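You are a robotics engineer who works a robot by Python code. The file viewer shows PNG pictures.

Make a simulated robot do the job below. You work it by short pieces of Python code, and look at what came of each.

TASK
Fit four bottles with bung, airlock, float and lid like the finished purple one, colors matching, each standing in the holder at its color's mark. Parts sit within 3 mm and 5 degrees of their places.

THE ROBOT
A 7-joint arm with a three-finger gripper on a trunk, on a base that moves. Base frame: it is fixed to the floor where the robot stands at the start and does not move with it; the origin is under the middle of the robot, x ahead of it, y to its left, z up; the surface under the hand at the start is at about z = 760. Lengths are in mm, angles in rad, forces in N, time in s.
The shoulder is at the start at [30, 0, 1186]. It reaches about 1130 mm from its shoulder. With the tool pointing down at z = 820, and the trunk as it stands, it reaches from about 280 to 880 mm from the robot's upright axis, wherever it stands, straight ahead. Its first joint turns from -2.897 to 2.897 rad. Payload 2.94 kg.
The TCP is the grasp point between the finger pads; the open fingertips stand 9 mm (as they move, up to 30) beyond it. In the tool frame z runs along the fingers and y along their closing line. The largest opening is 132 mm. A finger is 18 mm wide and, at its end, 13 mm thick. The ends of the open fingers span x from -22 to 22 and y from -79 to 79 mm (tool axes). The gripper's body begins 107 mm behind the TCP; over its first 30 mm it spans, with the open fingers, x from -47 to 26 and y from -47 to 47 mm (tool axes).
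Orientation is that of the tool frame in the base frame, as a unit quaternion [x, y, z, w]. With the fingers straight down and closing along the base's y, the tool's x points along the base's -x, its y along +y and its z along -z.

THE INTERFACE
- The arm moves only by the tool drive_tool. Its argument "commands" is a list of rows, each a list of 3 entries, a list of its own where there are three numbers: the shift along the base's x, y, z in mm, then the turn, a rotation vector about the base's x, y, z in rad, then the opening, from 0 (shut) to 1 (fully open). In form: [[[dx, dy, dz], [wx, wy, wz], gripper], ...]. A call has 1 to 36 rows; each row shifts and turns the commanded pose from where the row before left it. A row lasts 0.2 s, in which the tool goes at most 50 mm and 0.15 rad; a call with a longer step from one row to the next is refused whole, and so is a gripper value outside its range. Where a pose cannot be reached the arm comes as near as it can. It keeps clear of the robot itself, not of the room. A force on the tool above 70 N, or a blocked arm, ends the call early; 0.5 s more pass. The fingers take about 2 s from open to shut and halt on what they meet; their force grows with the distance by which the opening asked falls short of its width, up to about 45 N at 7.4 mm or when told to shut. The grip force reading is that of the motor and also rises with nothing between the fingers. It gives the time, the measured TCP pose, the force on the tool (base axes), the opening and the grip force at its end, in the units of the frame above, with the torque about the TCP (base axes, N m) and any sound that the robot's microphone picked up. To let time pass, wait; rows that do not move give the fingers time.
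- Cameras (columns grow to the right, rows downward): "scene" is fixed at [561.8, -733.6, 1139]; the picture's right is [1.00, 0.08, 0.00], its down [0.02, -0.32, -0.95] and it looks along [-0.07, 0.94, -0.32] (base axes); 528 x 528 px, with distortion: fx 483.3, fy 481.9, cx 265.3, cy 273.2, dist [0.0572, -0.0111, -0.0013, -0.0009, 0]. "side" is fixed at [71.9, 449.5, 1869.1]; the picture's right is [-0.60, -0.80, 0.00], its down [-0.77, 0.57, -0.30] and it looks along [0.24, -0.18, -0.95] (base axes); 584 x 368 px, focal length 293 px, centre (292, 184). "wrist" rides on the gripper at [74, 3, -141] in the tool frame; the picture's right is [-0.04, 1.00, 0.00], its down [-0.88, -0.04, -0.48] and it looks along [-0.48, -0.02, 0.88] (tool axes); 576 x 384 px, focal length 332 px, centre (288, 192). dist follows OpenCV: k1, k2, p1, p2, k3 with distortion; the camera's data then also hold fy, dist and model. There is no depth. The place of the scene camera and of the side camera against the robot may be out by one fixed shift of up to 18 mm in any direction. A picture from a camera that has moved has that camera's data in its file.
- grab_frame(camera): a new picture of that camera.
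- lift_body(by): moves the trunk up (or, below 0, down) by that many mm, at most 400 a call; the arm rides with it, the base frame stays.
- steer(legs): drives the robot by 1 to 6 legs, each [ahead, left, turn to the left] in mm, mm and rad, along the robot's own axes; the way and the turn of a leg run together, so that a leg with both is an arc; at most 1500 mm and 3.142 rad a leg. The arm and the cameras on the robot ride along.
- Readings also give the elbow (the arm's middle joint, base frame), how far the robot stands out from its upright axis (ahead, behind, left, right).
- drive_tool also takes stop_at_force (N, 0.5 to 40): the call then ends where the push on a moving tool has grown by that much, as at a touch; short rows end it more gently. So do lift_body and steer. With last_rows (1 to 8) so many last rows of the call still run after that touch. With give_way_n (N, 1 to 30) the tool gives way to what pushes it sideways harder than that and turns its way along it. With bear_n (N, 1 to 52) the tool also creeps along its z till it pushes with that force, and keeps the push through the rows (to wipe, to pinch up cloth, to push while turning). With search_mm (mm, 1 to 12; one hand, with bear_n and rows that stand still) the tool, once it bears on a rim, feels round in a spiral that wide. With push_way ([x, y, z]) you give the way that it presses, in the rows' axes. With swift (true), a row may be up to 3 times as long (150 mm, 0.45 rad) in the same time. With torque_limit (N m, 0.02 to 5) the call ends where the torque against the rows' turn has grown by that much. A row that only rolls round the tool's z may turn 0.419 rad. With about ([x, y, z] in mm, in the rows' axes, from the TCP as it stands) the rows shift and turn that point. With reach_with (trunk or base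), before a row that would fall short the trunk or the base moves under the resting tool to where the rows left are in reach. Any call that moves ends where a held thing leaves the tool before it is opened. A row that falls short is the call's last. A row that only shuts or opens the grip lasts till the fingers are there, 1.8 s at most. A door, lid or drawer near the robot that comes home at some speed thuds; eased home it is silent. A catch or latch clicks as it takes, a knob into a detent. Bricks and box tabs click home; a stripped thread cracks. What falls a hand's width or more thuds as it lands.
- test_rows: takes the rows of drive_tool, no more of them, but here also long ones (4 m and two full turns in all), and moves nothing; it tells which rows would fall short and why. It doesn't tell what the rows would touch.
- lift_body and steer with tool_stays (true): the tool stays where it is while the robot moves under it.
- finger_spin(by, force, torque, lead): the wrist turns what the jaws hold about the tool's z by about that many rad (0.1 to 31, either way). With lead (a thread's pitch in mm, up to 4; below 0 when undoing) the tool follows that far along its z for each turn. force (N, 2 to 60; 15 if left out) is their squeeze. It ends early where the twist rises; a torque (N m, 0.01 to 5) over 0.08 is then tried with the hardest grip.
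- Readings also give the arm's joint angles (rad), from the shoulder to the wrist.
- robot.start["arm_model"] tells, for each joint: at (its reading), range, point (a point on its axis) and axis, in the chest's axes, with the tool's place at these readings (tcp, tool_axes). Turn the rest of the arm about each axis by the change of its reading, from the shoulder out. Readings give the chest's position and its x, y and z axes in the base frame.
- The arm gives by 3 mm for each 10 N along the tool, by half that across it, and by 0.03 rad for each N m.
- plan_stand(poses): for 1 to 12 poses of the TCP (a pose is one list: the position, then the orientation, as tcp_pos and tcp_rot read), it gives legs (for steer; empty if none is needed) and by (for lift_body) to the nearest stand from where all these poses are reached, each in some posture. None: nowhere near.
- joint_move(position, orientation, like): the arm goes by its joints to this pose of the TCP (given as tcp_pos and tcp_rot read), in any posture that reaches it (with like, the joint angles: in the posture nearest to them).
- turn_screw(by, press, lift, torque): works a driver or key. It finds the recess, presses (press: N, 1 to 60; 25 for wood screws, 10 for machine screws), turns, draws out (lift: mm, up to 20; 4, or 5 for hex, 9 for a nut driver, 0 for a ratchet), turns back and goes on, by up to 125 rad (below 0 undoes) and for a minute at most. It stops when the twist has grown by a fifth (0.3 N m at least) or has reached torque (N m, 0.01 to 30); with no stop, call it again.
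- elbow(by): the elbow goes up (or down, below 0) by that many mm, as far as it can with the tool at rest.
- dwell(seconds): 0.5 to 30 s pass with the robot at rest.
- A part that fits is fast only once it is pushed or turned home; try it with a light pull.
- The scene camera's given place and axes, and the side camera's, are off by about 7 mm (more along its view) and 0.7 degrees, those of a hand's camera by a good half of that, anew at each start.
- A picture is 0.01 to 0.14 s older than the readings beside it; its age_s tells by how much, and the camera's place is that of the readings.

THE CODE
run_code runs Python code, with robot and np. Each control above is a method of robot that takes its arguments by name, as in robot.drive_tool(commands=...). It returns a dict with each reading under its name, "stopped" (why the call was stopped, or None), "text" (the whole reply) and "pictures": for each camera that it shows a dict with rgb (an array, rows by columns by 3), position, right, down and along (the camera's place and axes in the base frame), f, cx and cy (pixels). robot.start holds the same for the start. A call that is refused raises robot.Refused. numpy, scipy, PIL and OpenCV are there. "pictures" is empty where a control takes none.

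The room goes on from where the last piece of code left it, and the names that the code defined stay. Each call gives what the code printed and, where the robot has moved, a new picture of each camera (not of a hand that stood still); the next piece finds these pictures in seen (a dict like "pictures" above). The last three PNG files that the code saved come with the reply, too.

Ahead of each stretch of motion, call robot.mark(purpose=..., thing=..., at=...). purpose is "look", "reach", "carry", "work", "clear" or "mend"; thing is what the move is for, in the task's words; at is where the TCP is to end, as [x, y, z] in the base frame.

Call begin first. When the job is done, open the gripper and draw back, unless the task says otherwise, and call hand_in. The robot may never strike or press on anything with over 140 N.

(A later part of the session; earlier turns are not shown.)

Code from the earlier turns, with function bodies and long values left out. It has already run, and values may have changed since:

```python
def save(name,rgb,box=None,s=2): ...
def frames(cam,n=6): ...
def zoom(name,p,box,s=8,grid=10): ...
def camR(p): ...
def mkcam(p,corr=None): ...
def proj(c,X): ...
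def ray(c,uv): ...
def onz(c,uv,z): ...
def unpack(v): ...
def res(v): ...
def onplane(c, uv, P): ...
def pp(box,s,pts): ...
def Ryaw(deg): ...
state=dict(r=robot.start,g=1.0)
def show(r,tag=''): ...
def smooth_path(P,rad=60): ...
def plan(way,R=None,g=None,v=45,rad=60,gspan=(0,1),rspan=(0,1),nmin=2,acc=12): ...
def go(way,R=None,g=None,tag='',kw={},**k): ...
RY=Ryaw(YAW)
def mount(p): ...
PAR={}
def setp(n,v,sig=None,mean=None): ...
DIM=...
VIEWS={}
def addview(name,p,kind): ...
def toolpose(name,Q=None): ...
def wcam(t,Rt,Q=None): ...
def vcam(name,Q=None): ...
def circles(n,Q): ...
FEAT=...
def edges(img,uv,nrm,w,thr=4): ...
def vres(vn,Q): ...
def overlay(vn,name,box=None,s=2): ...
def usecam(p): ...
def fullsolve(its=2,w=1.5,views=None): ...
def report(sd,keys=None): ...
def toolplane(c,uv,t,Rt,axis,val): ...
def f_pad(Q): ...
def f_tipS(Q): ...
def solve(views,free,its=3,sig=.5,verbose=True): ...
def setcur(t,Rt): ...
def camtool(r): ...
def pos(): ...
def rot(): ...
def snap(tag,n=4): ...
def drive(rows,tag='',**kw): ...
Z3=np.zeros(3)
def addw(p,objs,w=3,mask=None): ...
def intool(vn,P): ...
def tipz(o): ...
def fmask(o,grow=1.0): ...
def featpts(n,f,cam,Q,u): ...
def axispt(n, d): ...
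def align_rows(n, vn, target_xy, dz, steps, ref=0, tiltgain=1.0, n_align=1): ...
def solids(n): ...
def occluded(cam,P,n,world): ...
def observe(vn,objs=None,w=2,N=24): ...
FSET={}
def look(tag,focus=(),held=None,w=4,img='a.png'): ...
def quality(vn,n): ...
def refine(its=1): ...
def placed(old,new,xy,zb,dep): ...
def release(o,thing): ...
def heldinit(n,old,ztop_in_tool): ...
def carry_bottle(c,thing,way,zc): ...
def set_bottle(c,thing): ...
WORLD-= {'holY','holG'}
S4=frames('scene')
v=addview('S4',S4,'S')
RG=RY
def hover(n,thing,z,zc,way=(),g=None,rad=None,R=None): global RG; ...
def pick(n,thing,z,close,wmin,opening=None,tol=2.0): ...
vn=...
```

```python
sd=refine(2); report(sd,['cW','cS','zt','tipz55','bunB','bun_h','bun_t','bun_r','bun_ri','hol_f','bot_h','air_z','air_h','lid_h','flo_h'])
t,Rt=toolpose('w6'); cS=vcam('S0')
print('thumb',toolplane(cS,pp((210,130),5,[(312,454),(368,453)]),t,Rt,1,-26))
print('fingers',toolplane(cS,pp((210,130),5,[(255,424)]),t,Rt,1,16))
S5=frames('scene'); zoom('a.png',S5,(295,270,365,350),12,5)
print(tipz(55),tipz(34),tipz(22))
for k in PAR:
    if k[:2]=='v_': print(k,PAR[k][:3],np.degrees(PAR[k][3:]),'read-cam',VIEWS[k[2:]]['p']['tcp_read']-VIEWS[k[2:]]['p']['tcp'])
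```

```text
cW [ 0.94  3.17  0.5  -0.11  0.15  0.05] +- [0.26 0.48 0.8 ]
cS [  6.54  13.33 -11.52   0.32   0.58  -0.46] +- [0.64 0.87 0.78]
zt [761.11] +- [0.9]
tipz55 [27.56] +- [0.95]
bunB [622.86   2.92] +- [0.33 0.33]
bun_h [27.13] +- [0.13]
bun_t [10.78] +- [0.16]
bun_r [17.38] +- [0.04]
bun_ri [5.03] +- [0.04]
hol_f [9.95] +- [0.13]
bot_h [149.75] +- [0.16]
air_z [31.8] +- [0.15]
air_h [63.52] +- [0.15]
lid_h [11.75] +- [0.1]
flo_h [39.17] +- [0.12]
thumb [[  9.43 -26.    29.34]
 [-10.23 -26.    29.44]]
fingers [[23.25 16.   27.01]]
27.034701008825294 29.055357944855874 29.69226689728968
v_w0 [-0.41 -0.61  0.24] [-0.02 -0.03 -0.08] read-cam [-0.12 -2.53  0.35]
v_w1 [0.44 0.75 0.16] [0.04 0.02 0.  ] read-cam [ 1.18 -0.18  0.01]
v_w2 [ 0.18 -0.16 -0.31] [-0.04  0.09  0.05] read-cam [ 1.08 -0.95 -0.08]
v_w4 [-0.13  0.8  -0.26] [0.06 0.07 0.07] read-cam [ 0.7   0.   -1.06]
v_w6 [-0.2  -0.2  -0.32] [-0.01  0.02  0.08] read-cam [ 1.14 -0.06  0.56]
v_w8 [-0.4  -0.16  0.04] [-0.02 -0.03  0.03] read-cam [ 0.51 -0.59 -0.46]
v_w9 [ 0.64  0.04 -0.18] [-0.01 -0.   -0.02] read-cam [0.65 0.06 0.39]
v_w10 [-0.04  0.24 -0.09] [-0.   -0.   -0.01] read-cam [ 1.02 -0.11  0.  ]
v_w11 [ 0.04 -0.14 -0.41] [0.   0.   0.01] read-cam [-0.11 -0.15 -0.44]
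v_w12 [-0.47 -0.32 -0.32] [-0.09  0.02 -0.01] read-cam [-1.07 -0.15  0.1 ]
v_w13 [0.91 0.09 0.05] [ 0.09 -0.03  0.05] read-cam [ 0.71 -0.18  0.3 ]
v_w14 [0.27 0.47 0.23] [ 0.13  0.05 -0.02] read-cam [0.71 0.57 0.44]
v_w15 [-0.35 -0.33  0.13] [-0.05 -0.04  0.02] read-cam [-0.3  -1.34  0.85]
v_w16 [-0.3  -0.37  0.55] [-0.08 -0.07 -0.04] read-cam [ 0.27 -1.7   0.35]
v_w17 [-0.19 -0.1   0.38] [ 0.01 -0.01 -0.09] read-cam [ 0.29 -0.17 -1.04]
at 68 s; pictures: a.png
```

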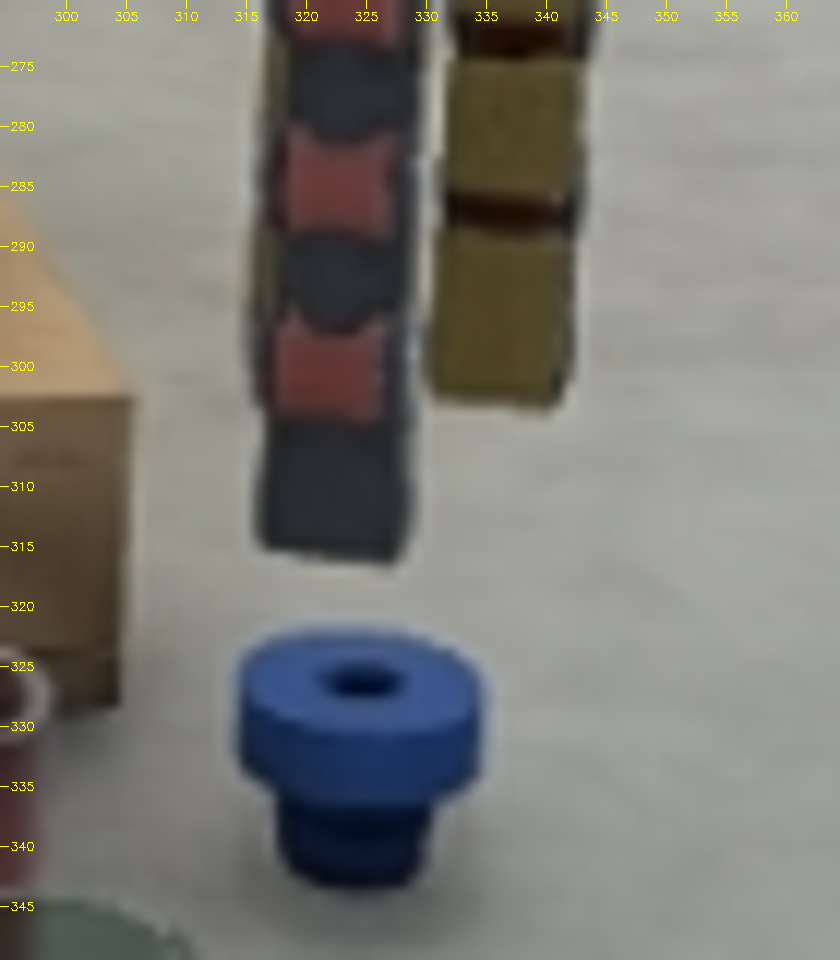

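```python
def scene_fit(n,feats,others=()):
    S=frames('scene'); vn='S%d'%(100+len(VIEWS)); v=addview(vn,S,'S'); v['world']=set(WORLD)|{n}; observe(vn,[(n,feats)]+list(others),1.5); return vn
def carry(old,n,thing,target,z,zc,ztool,feats,way=(),rad=None,R=None,focus=None):
    global RG
    tgt=np.r_[PAR[target][:2],z]; robot.mark(purpose='carry',thing=thing,at=list(tgt)); t0=pos(); RG=RY if R is None else R
    go([np.r_[t0[:2],zc]]+[np.r_[w,zc] for w in way]+[np.r_[tgt[:2],zc],tgt],RG,None,rad=rad or [70]+[60]*len(way)+[25],v=45,acc=10,rspan=(.2,.9))
    heldinit(n,old,ztool); FSET[n]=feats
    vn=look(n,[target] if focus is None else focus,n,w=4)
    refine(); print('target',PAR[target],'held top',PAR[n][:3],np.degrees(PAR[n][3:]),'in tool',intool(vn,PAR[n][:3]))
    overlay(vn,'a.png',(200,80,380,230),6)
    return vn
FB=[('top','all'),('hole','all'),('bot','near')]
if pick('bunB','blue bung',806,26,30):
    vn=carry('bunB','bunBh','blue bung','botB3',980,1000,17.7,FB,way=[(600,150)])
    S5=frames('scene'); zoom('c.png',S5,(235,170,305,260),10,5)
```

```text
t 69.2 pos [622.7   1.9 806.7] rot(deg) [  0.11  -0.11 -12.06] F [ 0.1  0.5 -0.8] T [0.03 0.   0.  ] open 50.7 gf 0.2 stop None
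    cam-derived [622.68   3.49 805.1 ] [ -0.02  -0.16 -12.17]
[('w18', 192, 0.16)]
   bunB [622.96   2.67] [] (63, 0.22)
   view corr [ 0.   -0.53  0.56] [0.05 0.05 0.06]
   in tool [-0.33 -0.23 -0.33]
close t 70.8 pos [622.8   1.9 806.7] rot(deg) [ -0.11   0.   -12.06] F [ 0.5 -0.3  0.3] T [0.01 0.01 0.  ] open 33.1 gf 34.1 stop None
    cam-derived [622.85   3.6  804.85] [ -0.11  -0.02 -12.08]
   >> mean force: [0.18, -0.07, 0.09]
 t 74.1 pos [510.8 196.  981.5] rot(deg) [ 0.11  0.   13.33] F [ 0.6 -1.5  0.8] T [0.   0.05 0.01] open 33.1 gf 34.0 stop None
    cam-derived [509.78 196.32 979.22] [ 0.11  0.07 13.34]
[('w19', 334, 0.16)]
   botB3 [512.7  195.22] [] (25, 0.12)
   bunBh [510.32 196.96 963.03] [ 0.36 -0.41] (50, 0.24)
   view corr [0.82 0.43 0.62] [ 0.01 -0.05 -0.05]
target [512.65 195.21] held top [510.25 196.95 962.76] [ 0.37 -0.41  0.  ] in tool [ 0.22  0.24 16.98]
at 74 s; pictures: scene, wrist, side, b.png, a.png, c.png
```

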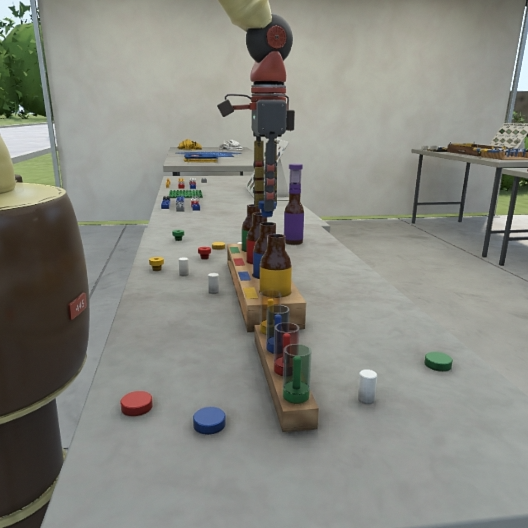

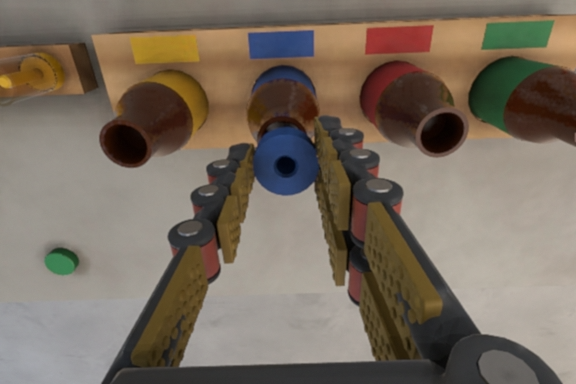

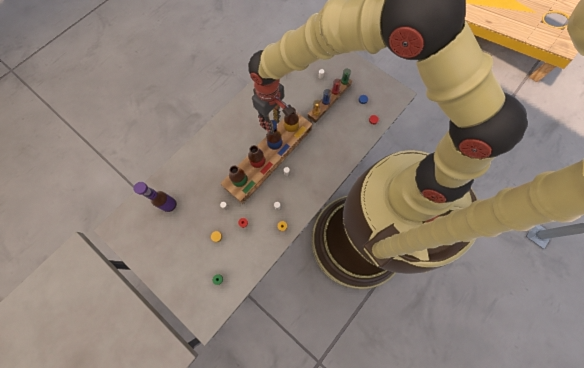

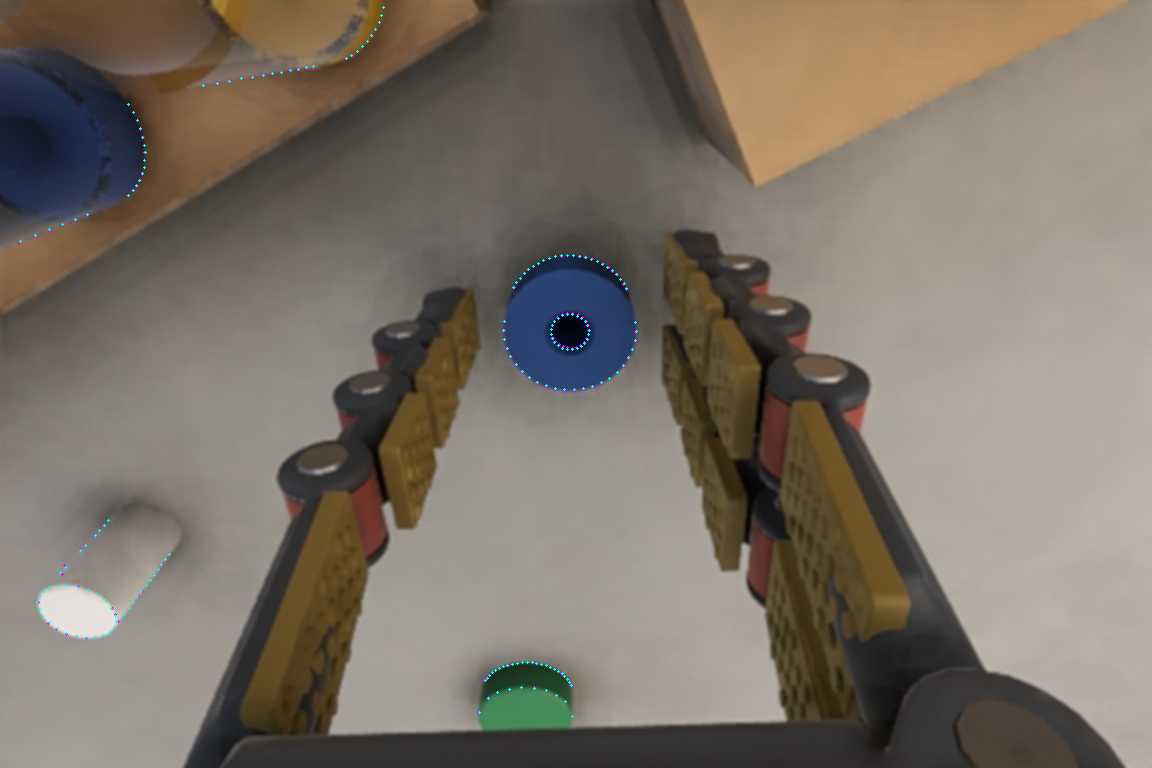

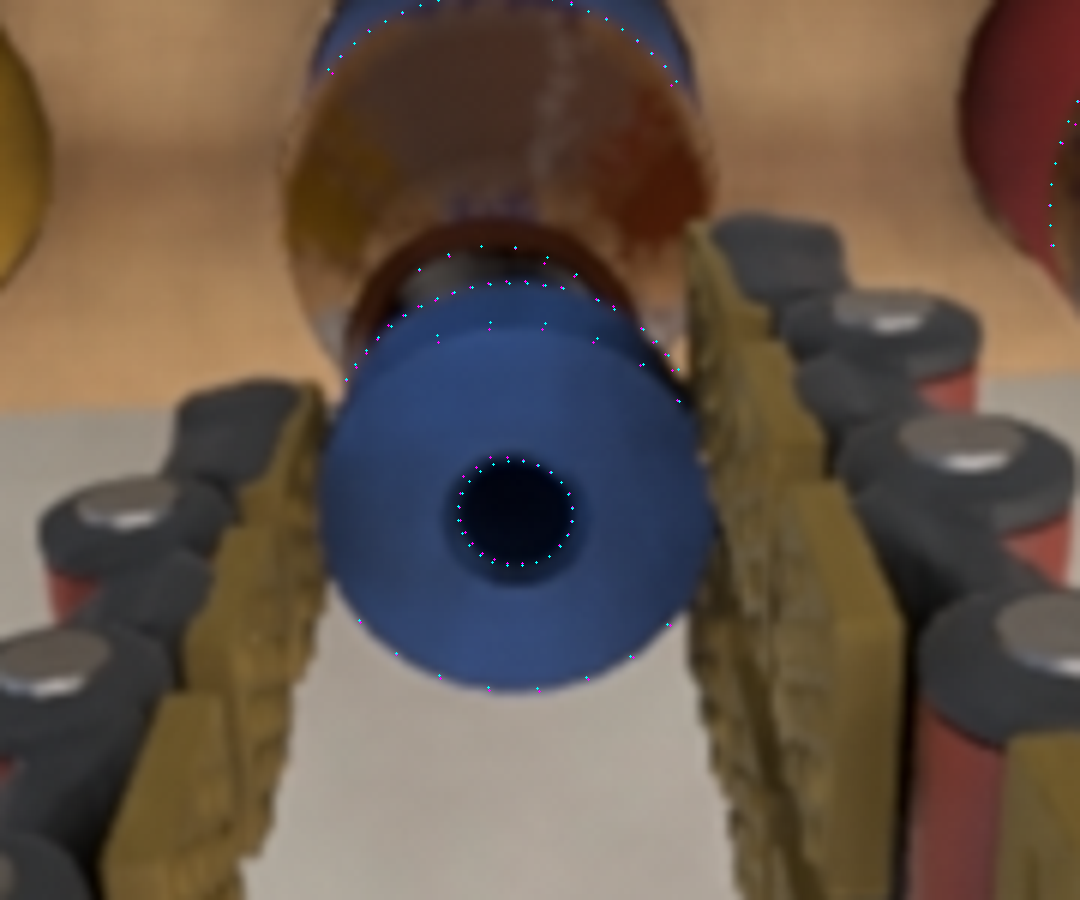

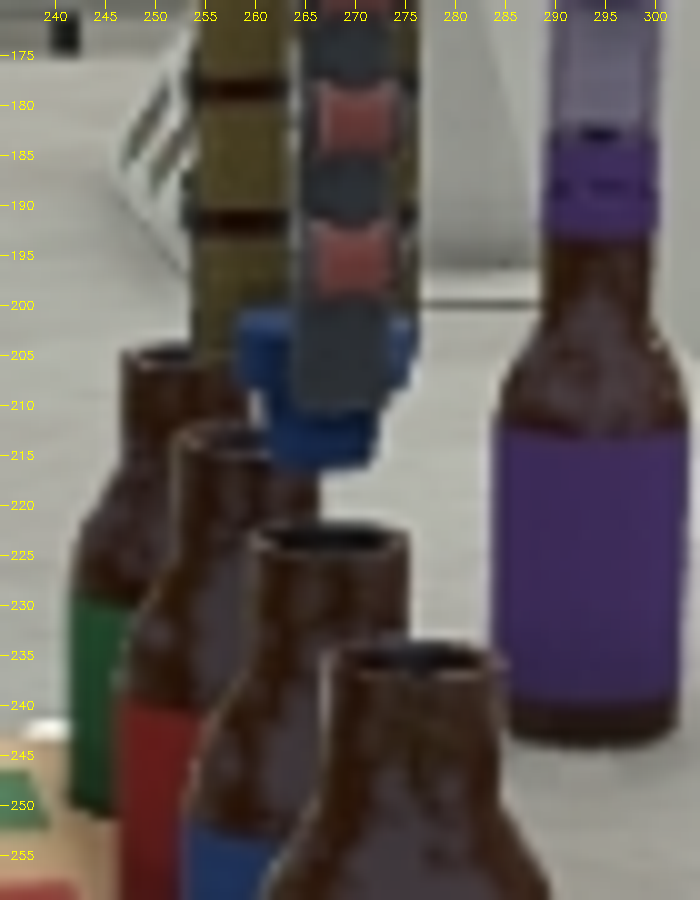

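```python
def mouth_z(): return PAR['zt'][0]+PAR['hol_f'][0]+PAR['bot_h'][0]
zend=pos()[2]-(PAR['bunBh'][2]-(mouth_z()+PAR['bun_t'][0])); print('home tcp z',zend)
robot.mark(purpose='carry',thing='blue bung',at=list(np.r_[PAR['botB3'],zend]))
rows=align_rows('bunBh',vn,PAR['botB3'],pos()[2]-zend+3,[2,3,4,4,4,3,3,2,2,2,2,2],ref=15,tiltgain=.5)
r=drive(rows,'insert',stop_at_force=10)
p=snap('bunB in'); S5=frames('scene'); zoom('c.png',S5,(235,170,305,260),10,5); zoom('a.png',p,(200,80,380,230),6)
```

```text
home tcp z 948.1595276840109
shift [ 2.4  -1.74  0.  ] turn [-0.19  0.2   0.  ]
insert t 76.7 pos [514.3 191.7 949.6] rot(deg) [ 0.23  0.   13.33] F [-1.9  0.3  7.2] T [0.03 0.08 0.05] open 33.1 gf 34.4 stop None
    cam-derived [513.89 194.26 948.52] [ 0.2   0.15 13.23]
   >> heard: snap
at 77 s; pictures: scene, wrist, side, c.png, a.png
```

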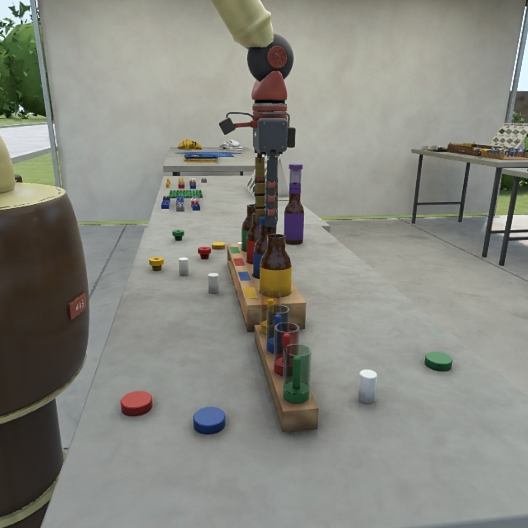

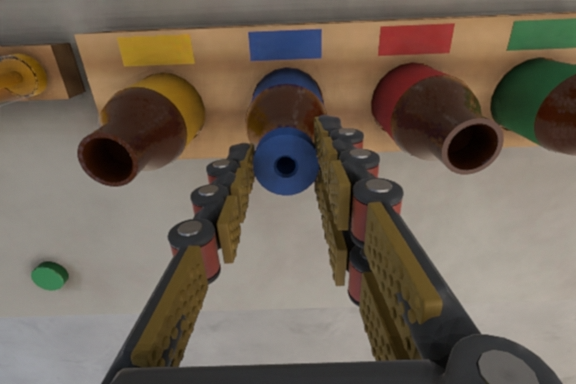

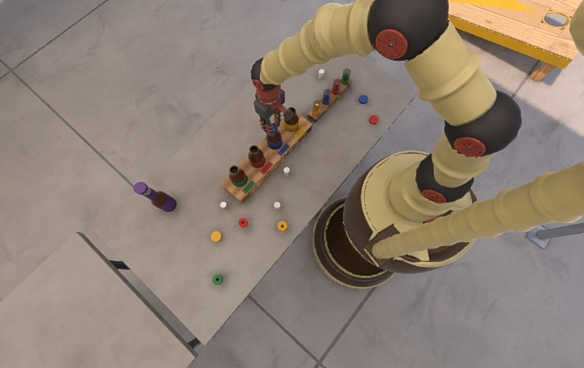

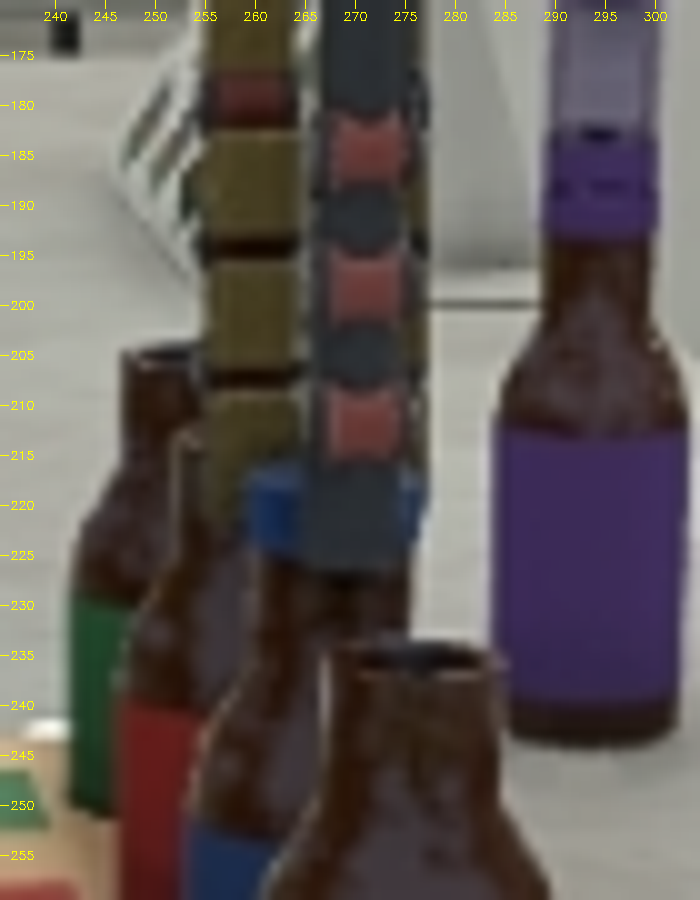

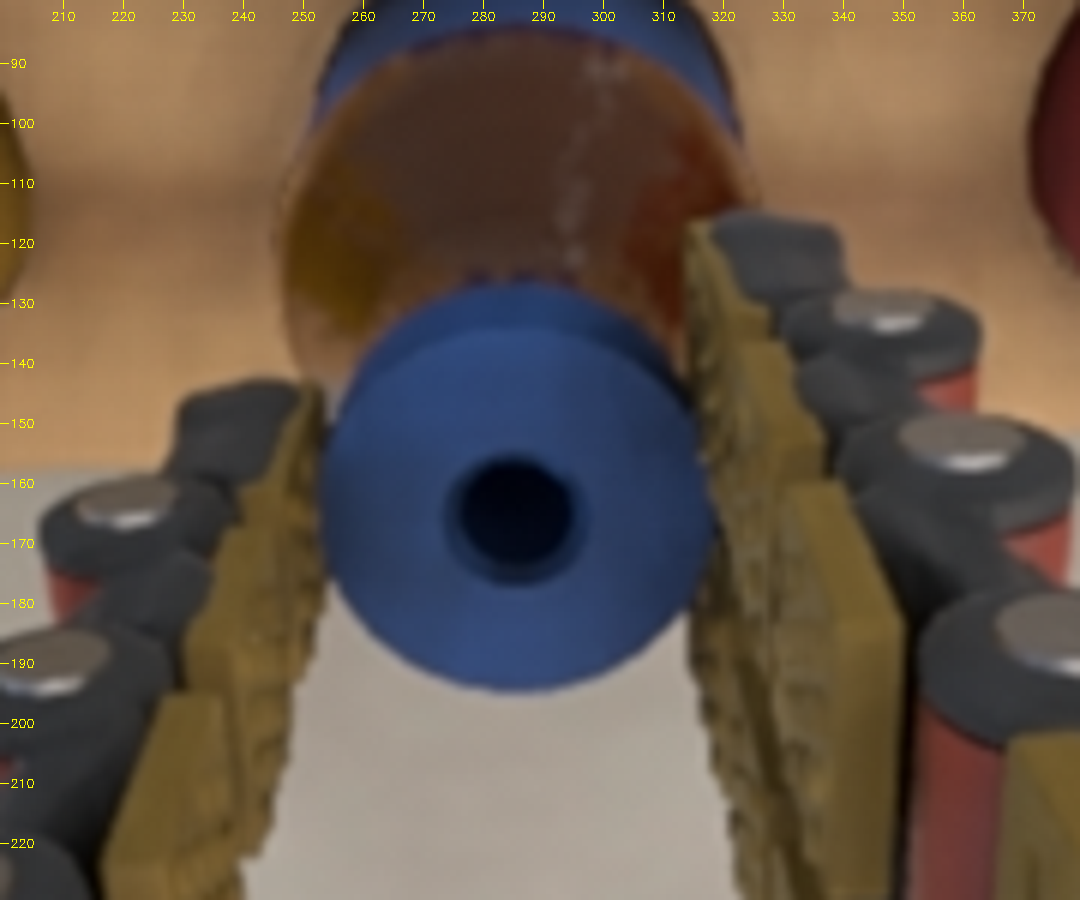

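```python
def pull_check(thing,up=3.0):
    Fz=state['r']['ft_force'][2]; relax=max(Fz,0)*.3; g=state['g']
    robot.mark(purpose='work',thing=thing,at=list(pos()+[0,0,up]))
    r=drive([([0,0,(relax+up)/2],Z3,g)]*2+[(Z3,Z3,g)]*3,'pull')
    print(r.get('mean force')); return r
r=pull_check('blue bung')
S6=frames('scene'); zoom('c.png',S6,(235,170,305,260),10,5)
```

```text
pull t 77.8 pos [514.4 192.8 951.1] rot(deg) [ 0.11  0.11 13.33] F [-0.2  0.5 -3. ] T [ 0.01 -0.01  0.04] open 33.1 gf 34.0 stop None
    cam-derived [512.93 193.69 948.9 ] [ 0.04  0.23 13.26]
   >> mean force: [-0.18, 0.13, -2.99]
[-0.18, 0.13, -2.99]
at 78 s; pictures: scene, wrist, side, c.png
```

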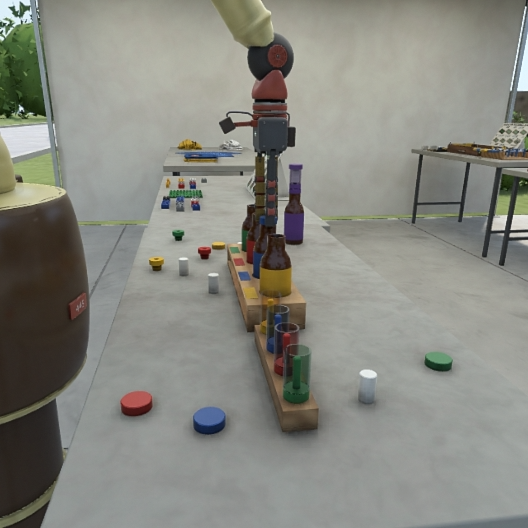

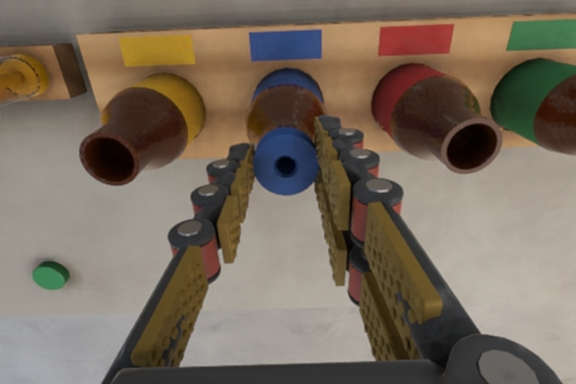

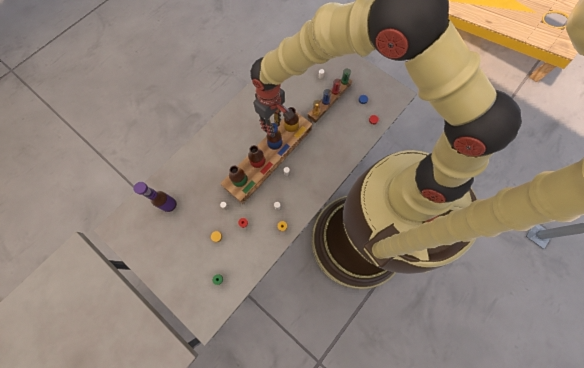

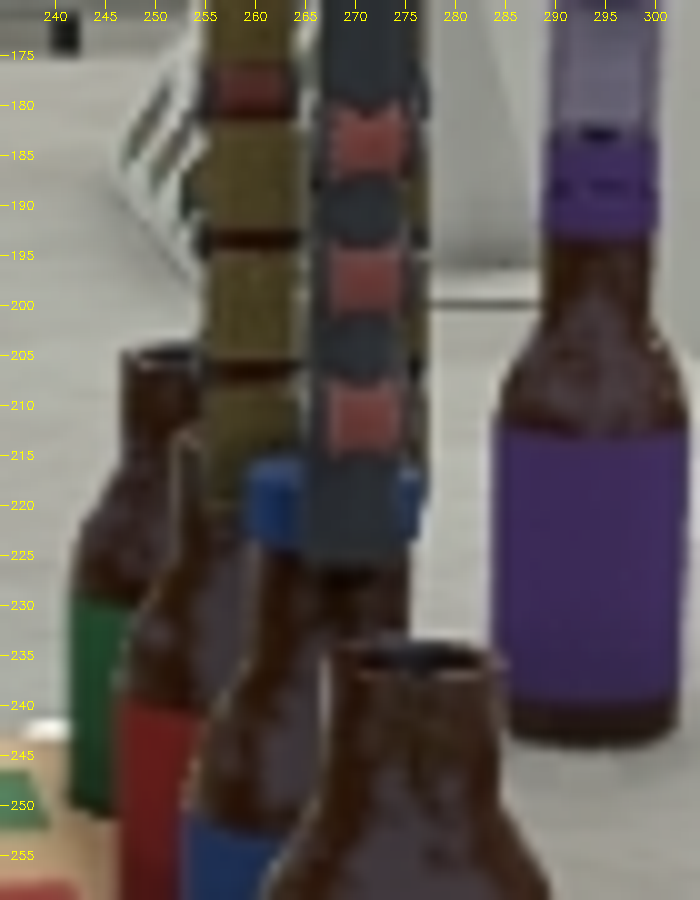

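```python
def setback_release(thing,o,down=2.8):
    robot.mark(purpose='clear',thing=thing,at=list(pos()+[0,0,40])); g=state['g']
    return drive([([0,0,-down],Z3,g),(Z3,Z3,o/132)],'open')
DIM['bun_s']=11; setp('bun_s',11,1)   # bung top above the mouth
def bung_placed(c):
    n='bun'+c+'3'; placed('bun'+c,n,PAR['bot'+c+'3'],lambda Q:Q['hol_f'][0]+Q['bot_h'][0]+Q['bun_s'][0]-Q['bun_h'][0],['hol_f','bot_h','bun_s'])
    # the bottle may have shifted in its hole: a new instance
    placed('bot'+c+'3','bot'+c+'4',PAR['bot'+c+'3'],lambda Q:Q['hol_f'][0],['hol_f']); FSET['bot'+c+'4']=[('l1','near')]
setback_release('blue bung',50); bung_placed('B')
vn=hover('bunY','yellow bung',850,985,rad=[25,130])
```

```text
open t 78.9 pos [515.2 193.7 950.3] rot(deg) [ 0.11  0.11 13.33] F [ 0.5 -0.3  0.3] T [0.02 0.01 0.04] open 50.2 gf 0.0 stop None
    cam-derived [514.26 194.98 948.51] [ 0.    0.15 13.23]
 t 82.1 pos [230.8 362.4 850.5] rot(deg) [ 0.    0.   13.21] F [-0.6 -0.6 -0.1] T [-0.01  0.    0.02] open 50.2 gf 0.0 stop None
    cam-derived [229.44 362.2  851.23] [ 0.02  0.29 13.09]
[('w21', 135, 0.25)]
   bunY [232.09 362.8 ] [] (51, 0.26)
   view corr [ 0.77 -0.09 -0.5 ] [-0.05 -0.    0.15]
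at 82 s; pictures: scene, wrist, side, a.png
```

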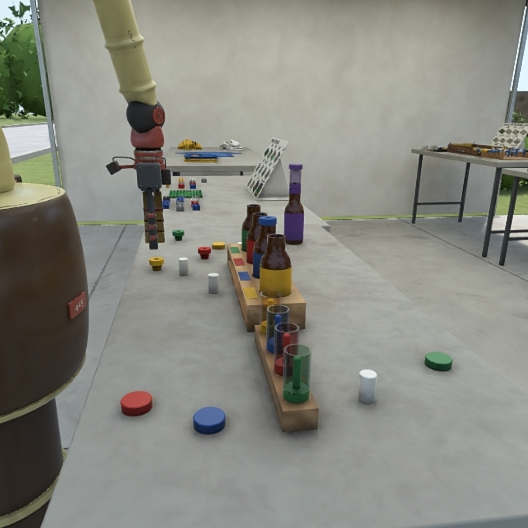

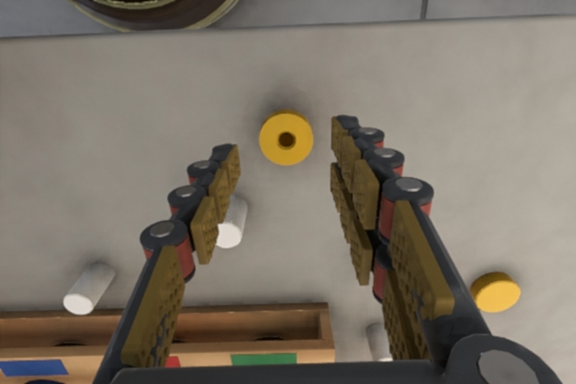

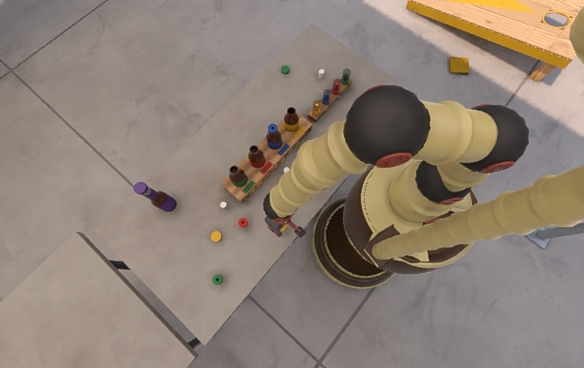

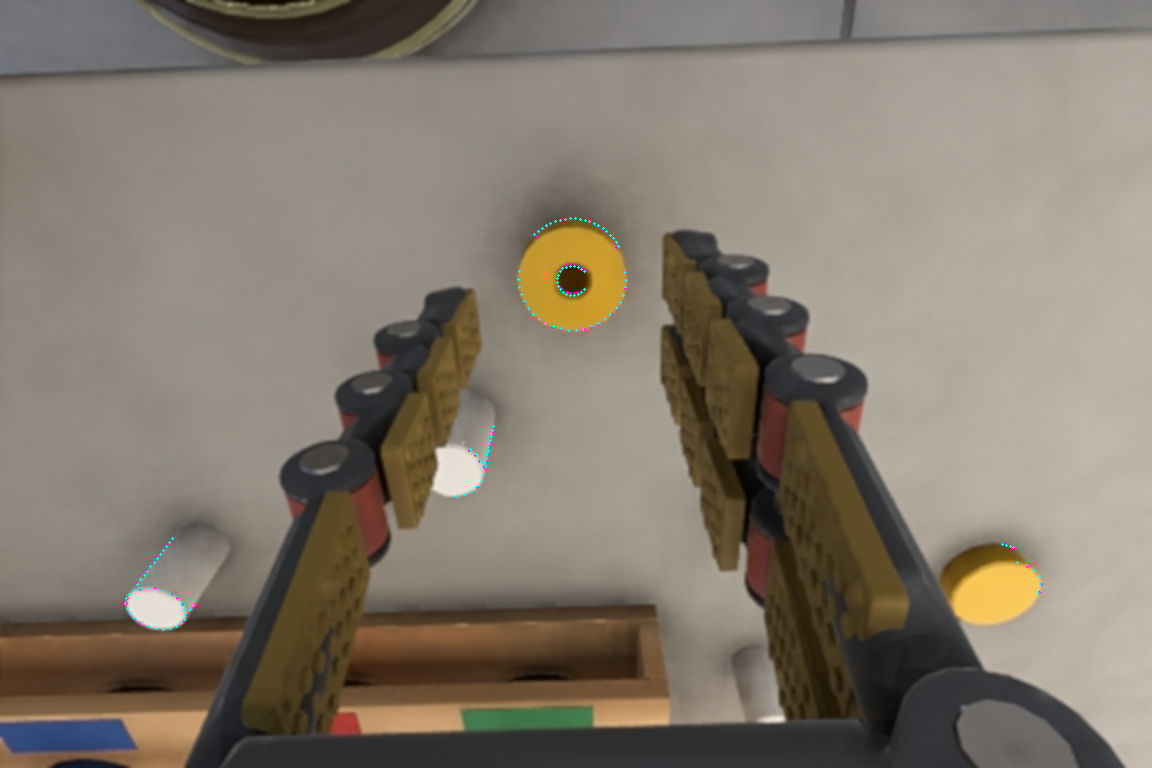

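```python
FEAT['bun']=[('top','far'),('bot','near')]; FB=[('top','all'),('bot','near')]
if pick('bunY','yellow bung',806,26,30):
    vn=carry('bunY','bunYh','yellow bung','botY3',980,1000,17.7,FB,rad=[130,25])
```

```text
t 83.6 pos [232.7 362.2 805.2] rot(deg) [ 0.   -0.34 12.74] F [-0.5 -1.2  0. ] T [ 0.    0.01 -0.01] open 50.2 gf 0.1 stop None
    cam-derived [231.94 361.95 805.3 ] [-0.02 -0.16 12.7 ]
[('w22', 126, 0.15)]
   bunY [232.06 362.67] [] (47, 0.14)
   view corr [ 1.37  0.2  -0.31] [-0.06 -0.07  0.06]
   in tool [ 1.1   0.78 -1.01]
close t 85.1 pos [233.  362.5 805.6] rot(deg) [-0.23 -0.11 12.74] F [-1.  -0.1  2. ] T [ 0.01  0.03 -0.02] open 33.6 gf 43.8 stop None
    cam-derived [233.82 363.03 803.9 ] [-0.15 -0.09 12.65]
   >> mean force: [-0.55, -0.18, 0.9]
 t 88.8 pos [532.7  96.3 981.9] rot(deg) [-0.11 -0.11 13.33] F [-0.8 -0.1  0.1] T [0.02 0.   0.  ] open 33.6 gf 42.8 stop None
    cam-derived [533.03  97.65 982.19] [-0.16 -0.24 13.28]
[('w23', 366, 0.18)]
   botY3 [534.    97.02] [] (27, 0.16)
   bunYh [531.17  96.43 965.06] [-0.02  1.3 ] (37, 0.27)
   view corr [-0.79 -1.06 -1.03] [ 0.    0.08 -0.1 ]
target [533.67  97.21] held top [530.93  96.82 965.  ] [-0.04  1.18  0.  ] in tool [ 1.    0.14 16.43]
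at 89 s; pictures: scene, wrist, side, b.png, a.png
```

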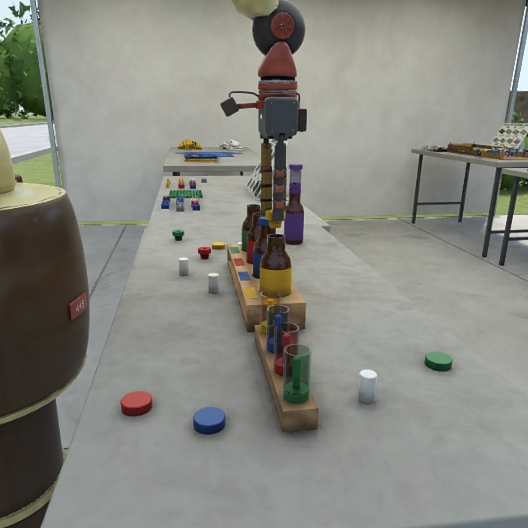

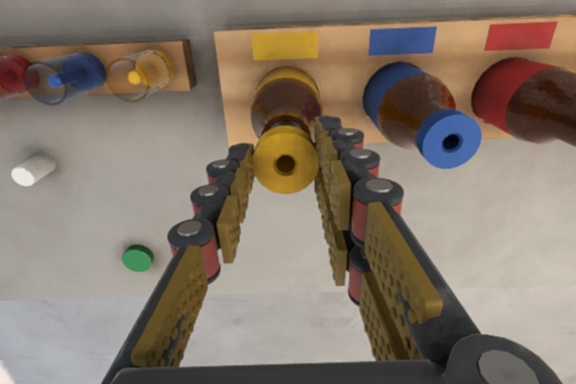

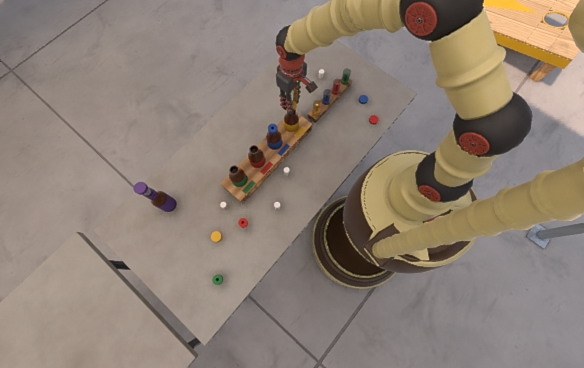

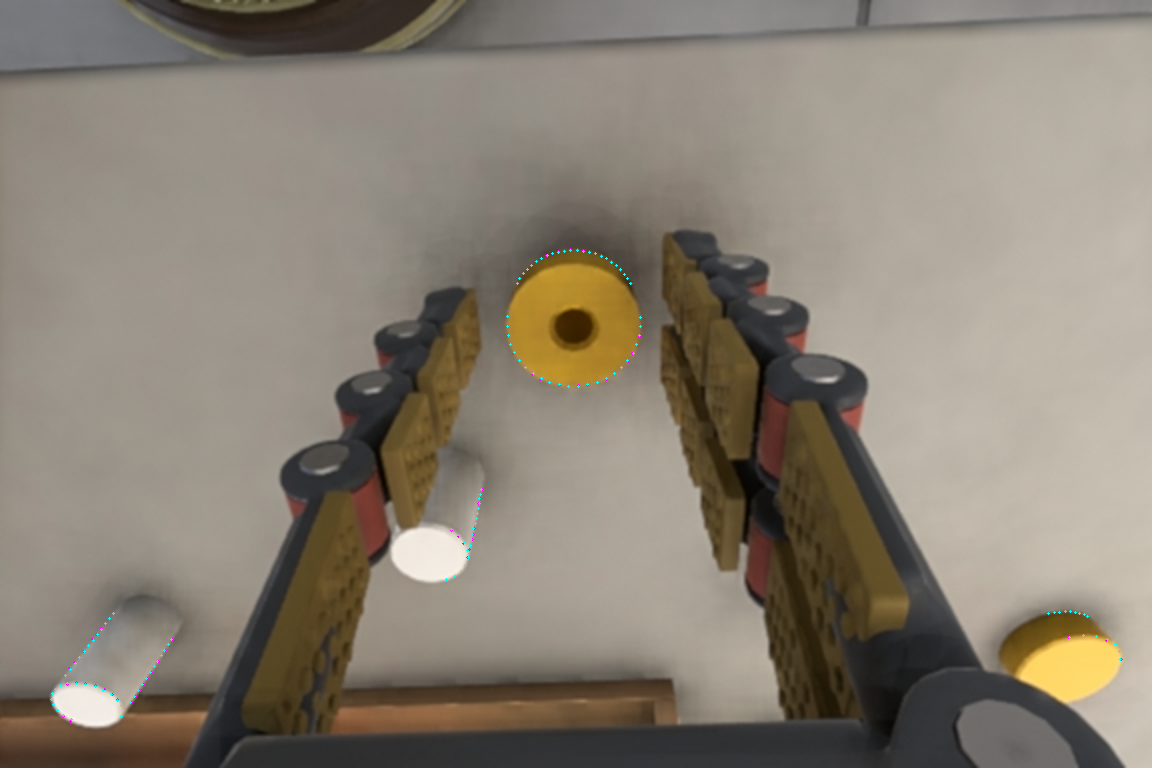

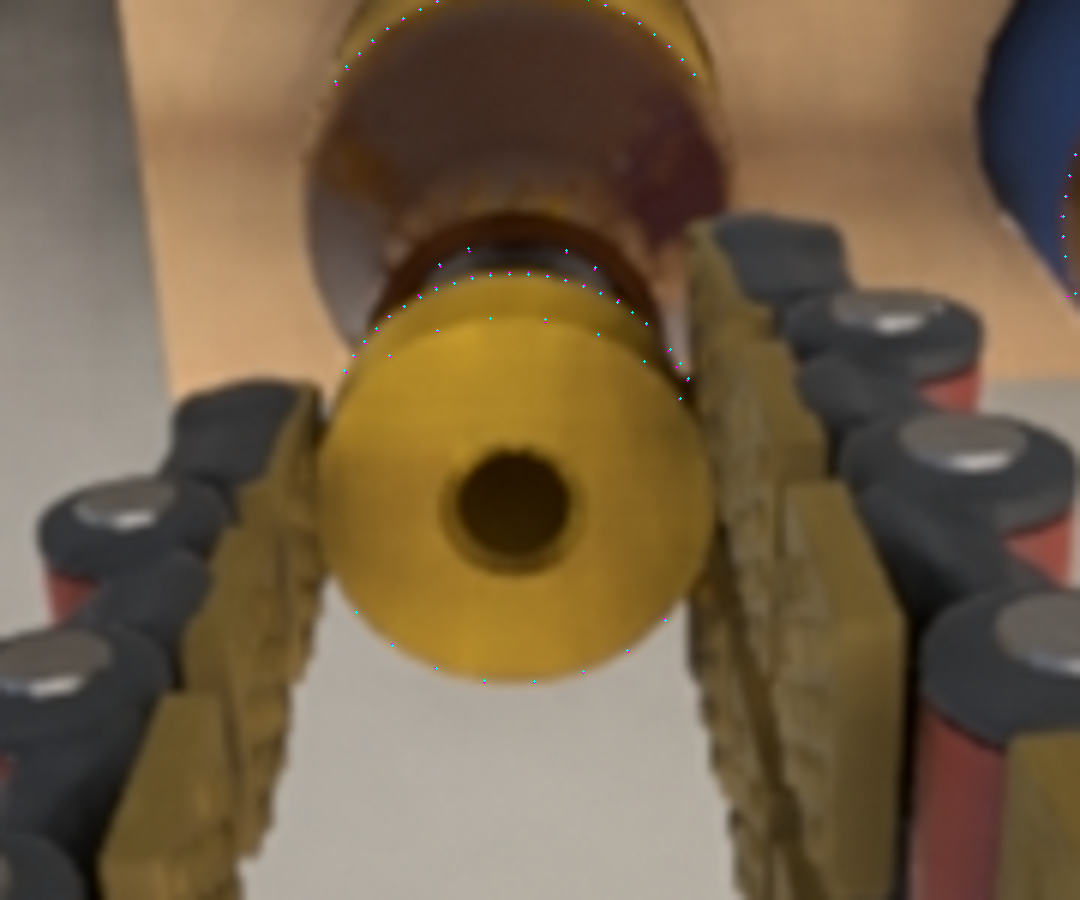

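```python
def press_in(n,target,thing,ztop_home,over=3.5,stop=14,steps=(2,3,4,4,4,3,3,2,2,2,2,2),ref=0,tiltgain=0):
    vn=state['vn']; zend=pos()[2]-(PAR[n][2]-ztop_home); print('home tcp z',zend)
    robot.mark(purpose='work',thing=thing,at=list(np.r_[PAR[target][:2],zend]))
    rows=align_rows(n,vn,PAR[target],pos()[2]-zend+over,steps,ref=ref,tiltgain=tiltgain)
    r=drive(rows,'insert',stop_at_force=stop); return 'snap' in r['text'] or 'click' in r['text']
def bung_in(c,thing):
    if not press_in('bun'+c+'h','bot'+c+'3',thing,mouth_z()+PAR['bun_t'][0]): print('no snap'); return False
    r=pull_check(thing)
    if r['mean force'][2]>-2: print('not holding?'); return False
    setback_release(thing,50); bung_placed(c); return True
if bung_in('Y','yellow bung'):
    vn=hover('bunR','red bung',850,985,rad=[25,120])
```

```text
home tcp z 947.7109376405049
shift [2.74 0.4  0.  ] turn [ 0. -0.  0.]
insert t 92.0 pos [537.2  96.5 949.4] rot(deg) [ 0.   -0.11 13.21] F [-1.2  0.7  2.2] T [0.07 0.02 0.03] open 33.6 gf 43.1 stop stopped in row 12: the force on the tool changed by as much as was asked; the commanded pose now lies on the row's line, as far along as the tool got
    cam-derived [536.53  95.48 949.05] [ 0.   -0.12 13.17]
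   >> heard: snap
   >> stopped in row 12: the force on the tool changed by as much as was asked; the commanded pose now lies on the row's line, as far along as the tool got
pull t 93.1 pos [536.4  95.9 952.8] rot(deg) [-0.34 -0.11 13.33] F [ 0.3 -0.3 -1.9] T [ 0.    0.   -0.01] open 33.6 gf 42.9 stop None
    cam-derived [536.65  96.01 951.93] [-0.18 -0.19 13.21]
   >> mean force: [-0.35, -0.43, -2.43]
[-0.35, -0.43, -2.43]
open t 94.0 pos [536.   94.9 951. ] rot(deg) [ 0.34 -0.11 13.1 ] F [-0.2 -0.2  0.5] T [ 0.02 -0.01  0.01] open 50.5 gf 0.8 stop None
    cam-derived [535.62  96.12 948.69] [ 0.23 -0.13 13.08]
 t 97.8 pos [328.1 471.6 851.4] rot(deg) [ 0.11 -0.11 13.21] F [ 0.5 -0.8 -0.1] T [-0.02 -0.02  0.01] open 50.5 gf 0.0 stop None
    cam-derived [327.78 472.67 851.86] [ 0.1  -0.12 13.21]
[('w24', 157, 0.12)]
   bunR [328.88 472.04] [] (48, 0.09)
   view corr [-0.12 -0.5   0.19] [-0.01 -0.02 -0.05]
at 98 s; pictures: scene, wrist, side, a.png
```

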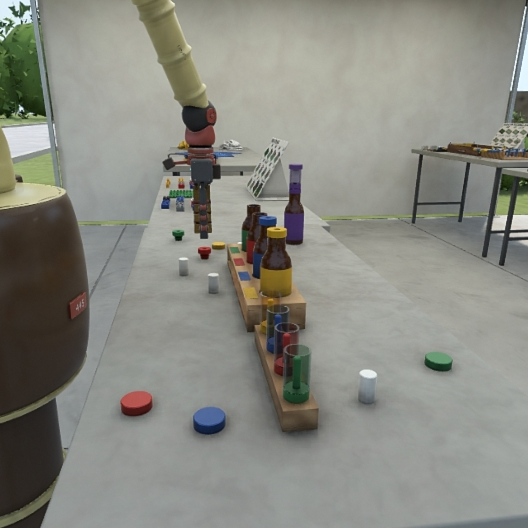

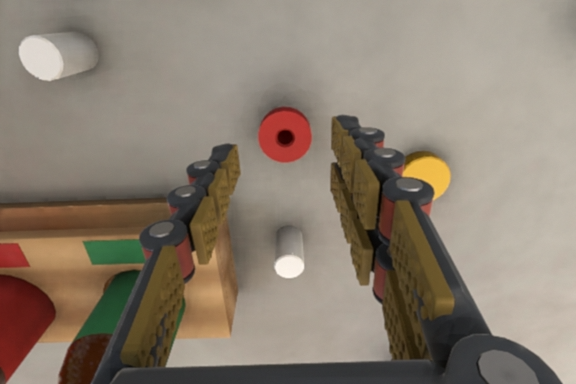

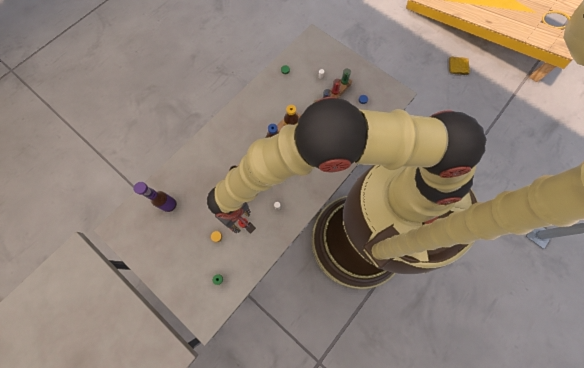

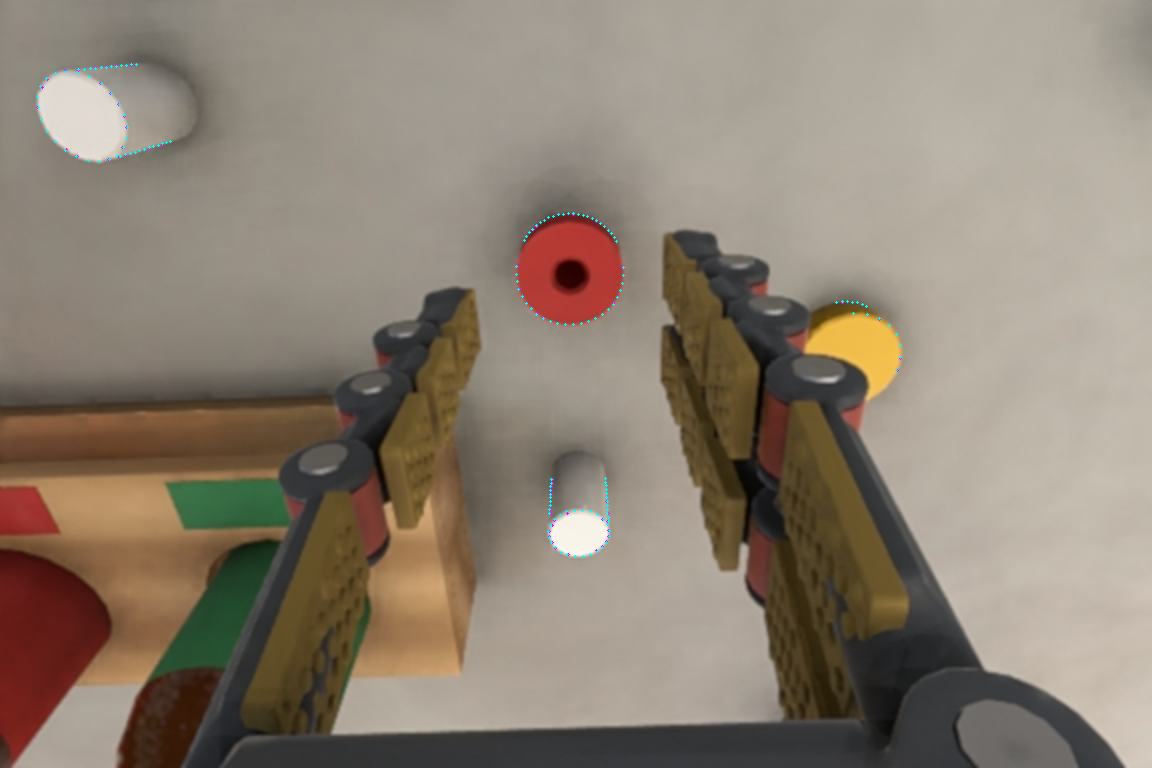

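```python
def ok_held(n,ztool,tol=3):
    e=intool(state['vn'],PAR[n][:3]); q=quality(state['vn'],n); good=q[0]>=18 and np.abs(e-[0,0,ztool]).max()<tol
    if not good: print('held thing not as expected',e,q)
    return good
if pick('bunR','red bung',806,26,30):
    vn=carry('bunR','bunRh','red bung','botR3',980,1000,17.7,FB,rad=[95,25])
    if ok_held('bunRh',17.5) and quality(vn,'botR3')[0]>=18 and bung_in('R','red bung'):
        vn=hover('bunG','green bung',850,985,rad=[25,120])
```

```text
t 99.3 pos [329.7 472.2 805.4] rot(deg) [-0.11  0.   12.74] F [ 1.3  0.  -0.7] T [-0.04  0.03  0.01] open 50.5 gf 0.0 stop None
    cam-derived [329.77 472.76 804.53] [-0.08  0.13 12.66]
[('w25', 126, 0.12)]
   bunR [328.88 472.16] [] (48, 0.12)
   view corr [-0.49 -0.7   0.78] [-0.07 -0.05 -0.04]
   in tool [ 0.38  0.19 -0.69]
close t 100.7 pos [329.7 472.2 805.7] rot(deg) [-0.11  0.11 12.74] F [ 0.  -0.4 -0.7] T [ 0.    0.03 -0.01] open 33.0 gf 34.4 stop None
    cam-derived [329.82 471.53 805.97] [-0.25  0.16 12.67]
   >> mean force: [0.14, 0.06, -0.17]
 t 104.0 pos [488.6 293.8 979. ] rot(deg) [ 0.11 -0.11 13.21] F [ 0.   0.2 -0.3] T [ 0.02  0.03 -0.03] open 33.0 gf 35.3 stop None
    cam-derived [488.9  293.57 979.5 ] [ 0.06 -0.15 13.12]
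[('w26', 270, 0.24)]
   botR3 [488.55 293.07] [] (25, 0.23)
   bunRh [487.25 293.01 963.06] [-0.06  0.75] (32, 0.23)
   view corr [-0.83 -0.36  0.14] [ 0.21 -0.08  0.03]
target [488.66 293.4 ] held top [487.47 293.46 962.54] [-0.07  0.54  0.  ] in tool [ 0.95 -0.08 16.64]
home tcp z 948.0073927741483
shift [ 1.2  -0.06  0.  ] turn [ 0. -0.  0.]
insert t 106.7 pos [490.3 293.7 949.4] rot(deg) [ 0.11 -0.11 13.21] F [-1.4 -2.1 11.1] T [-0.2   0.09  0.02] open 33.0 gf 34.3 stop None
    cam-derived [490.46 293.69 949.6 ] [-0.07 -0.16 13.16]
   >> heard: snap
pull t 107.8 pos [490.7 293.7 949.6] rot(deg) [ 0.11 -0.11 13.21] F [ 0.5  0.1 -2.4] T [-0.02  0.03  0.03] open 33.0 gf 34.4 stop None
    cam-derived [490.05 293.34 949.8 ] [ 0.14 -0.14 13.17]
   >> mean force: [0.22, 0.11, -2.2]
[0.22, 0.11, -2.2]
open t 108.9 pos [491.8 293.6 948.2] rot(deg) [ 0.11 -0.11 13.21] F [-0.5 -1.1  0.6] T [ 0.   -0.01 -0.03] open 50.0 gf 0.2 stop None
    cam-derived [489.86 294.02 948.97] [ 0.04 -0.05 13.15]
 t 112.7 pos [212.3 654.6 850.4] rot(deg) [ 0.11 -0.11 13.21] F [ 1.1 -0.5 -0.4] T [ 0.   -0.02  0.02] open 50.0 gf 0.1 stop None
    cam-derived [212.9  655.54 849.04] [ 0.03  0.13 13.23]
[('w27', 95, 0.15)]
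   bunG [214.81 655.29] [] (48, 0.09)
   view corr [ 0.54 -0.77  0.77] [-0.05 -0.07 -0.03]
at 113 s; pictures: scene, wrist, side, b.png, a.png
```

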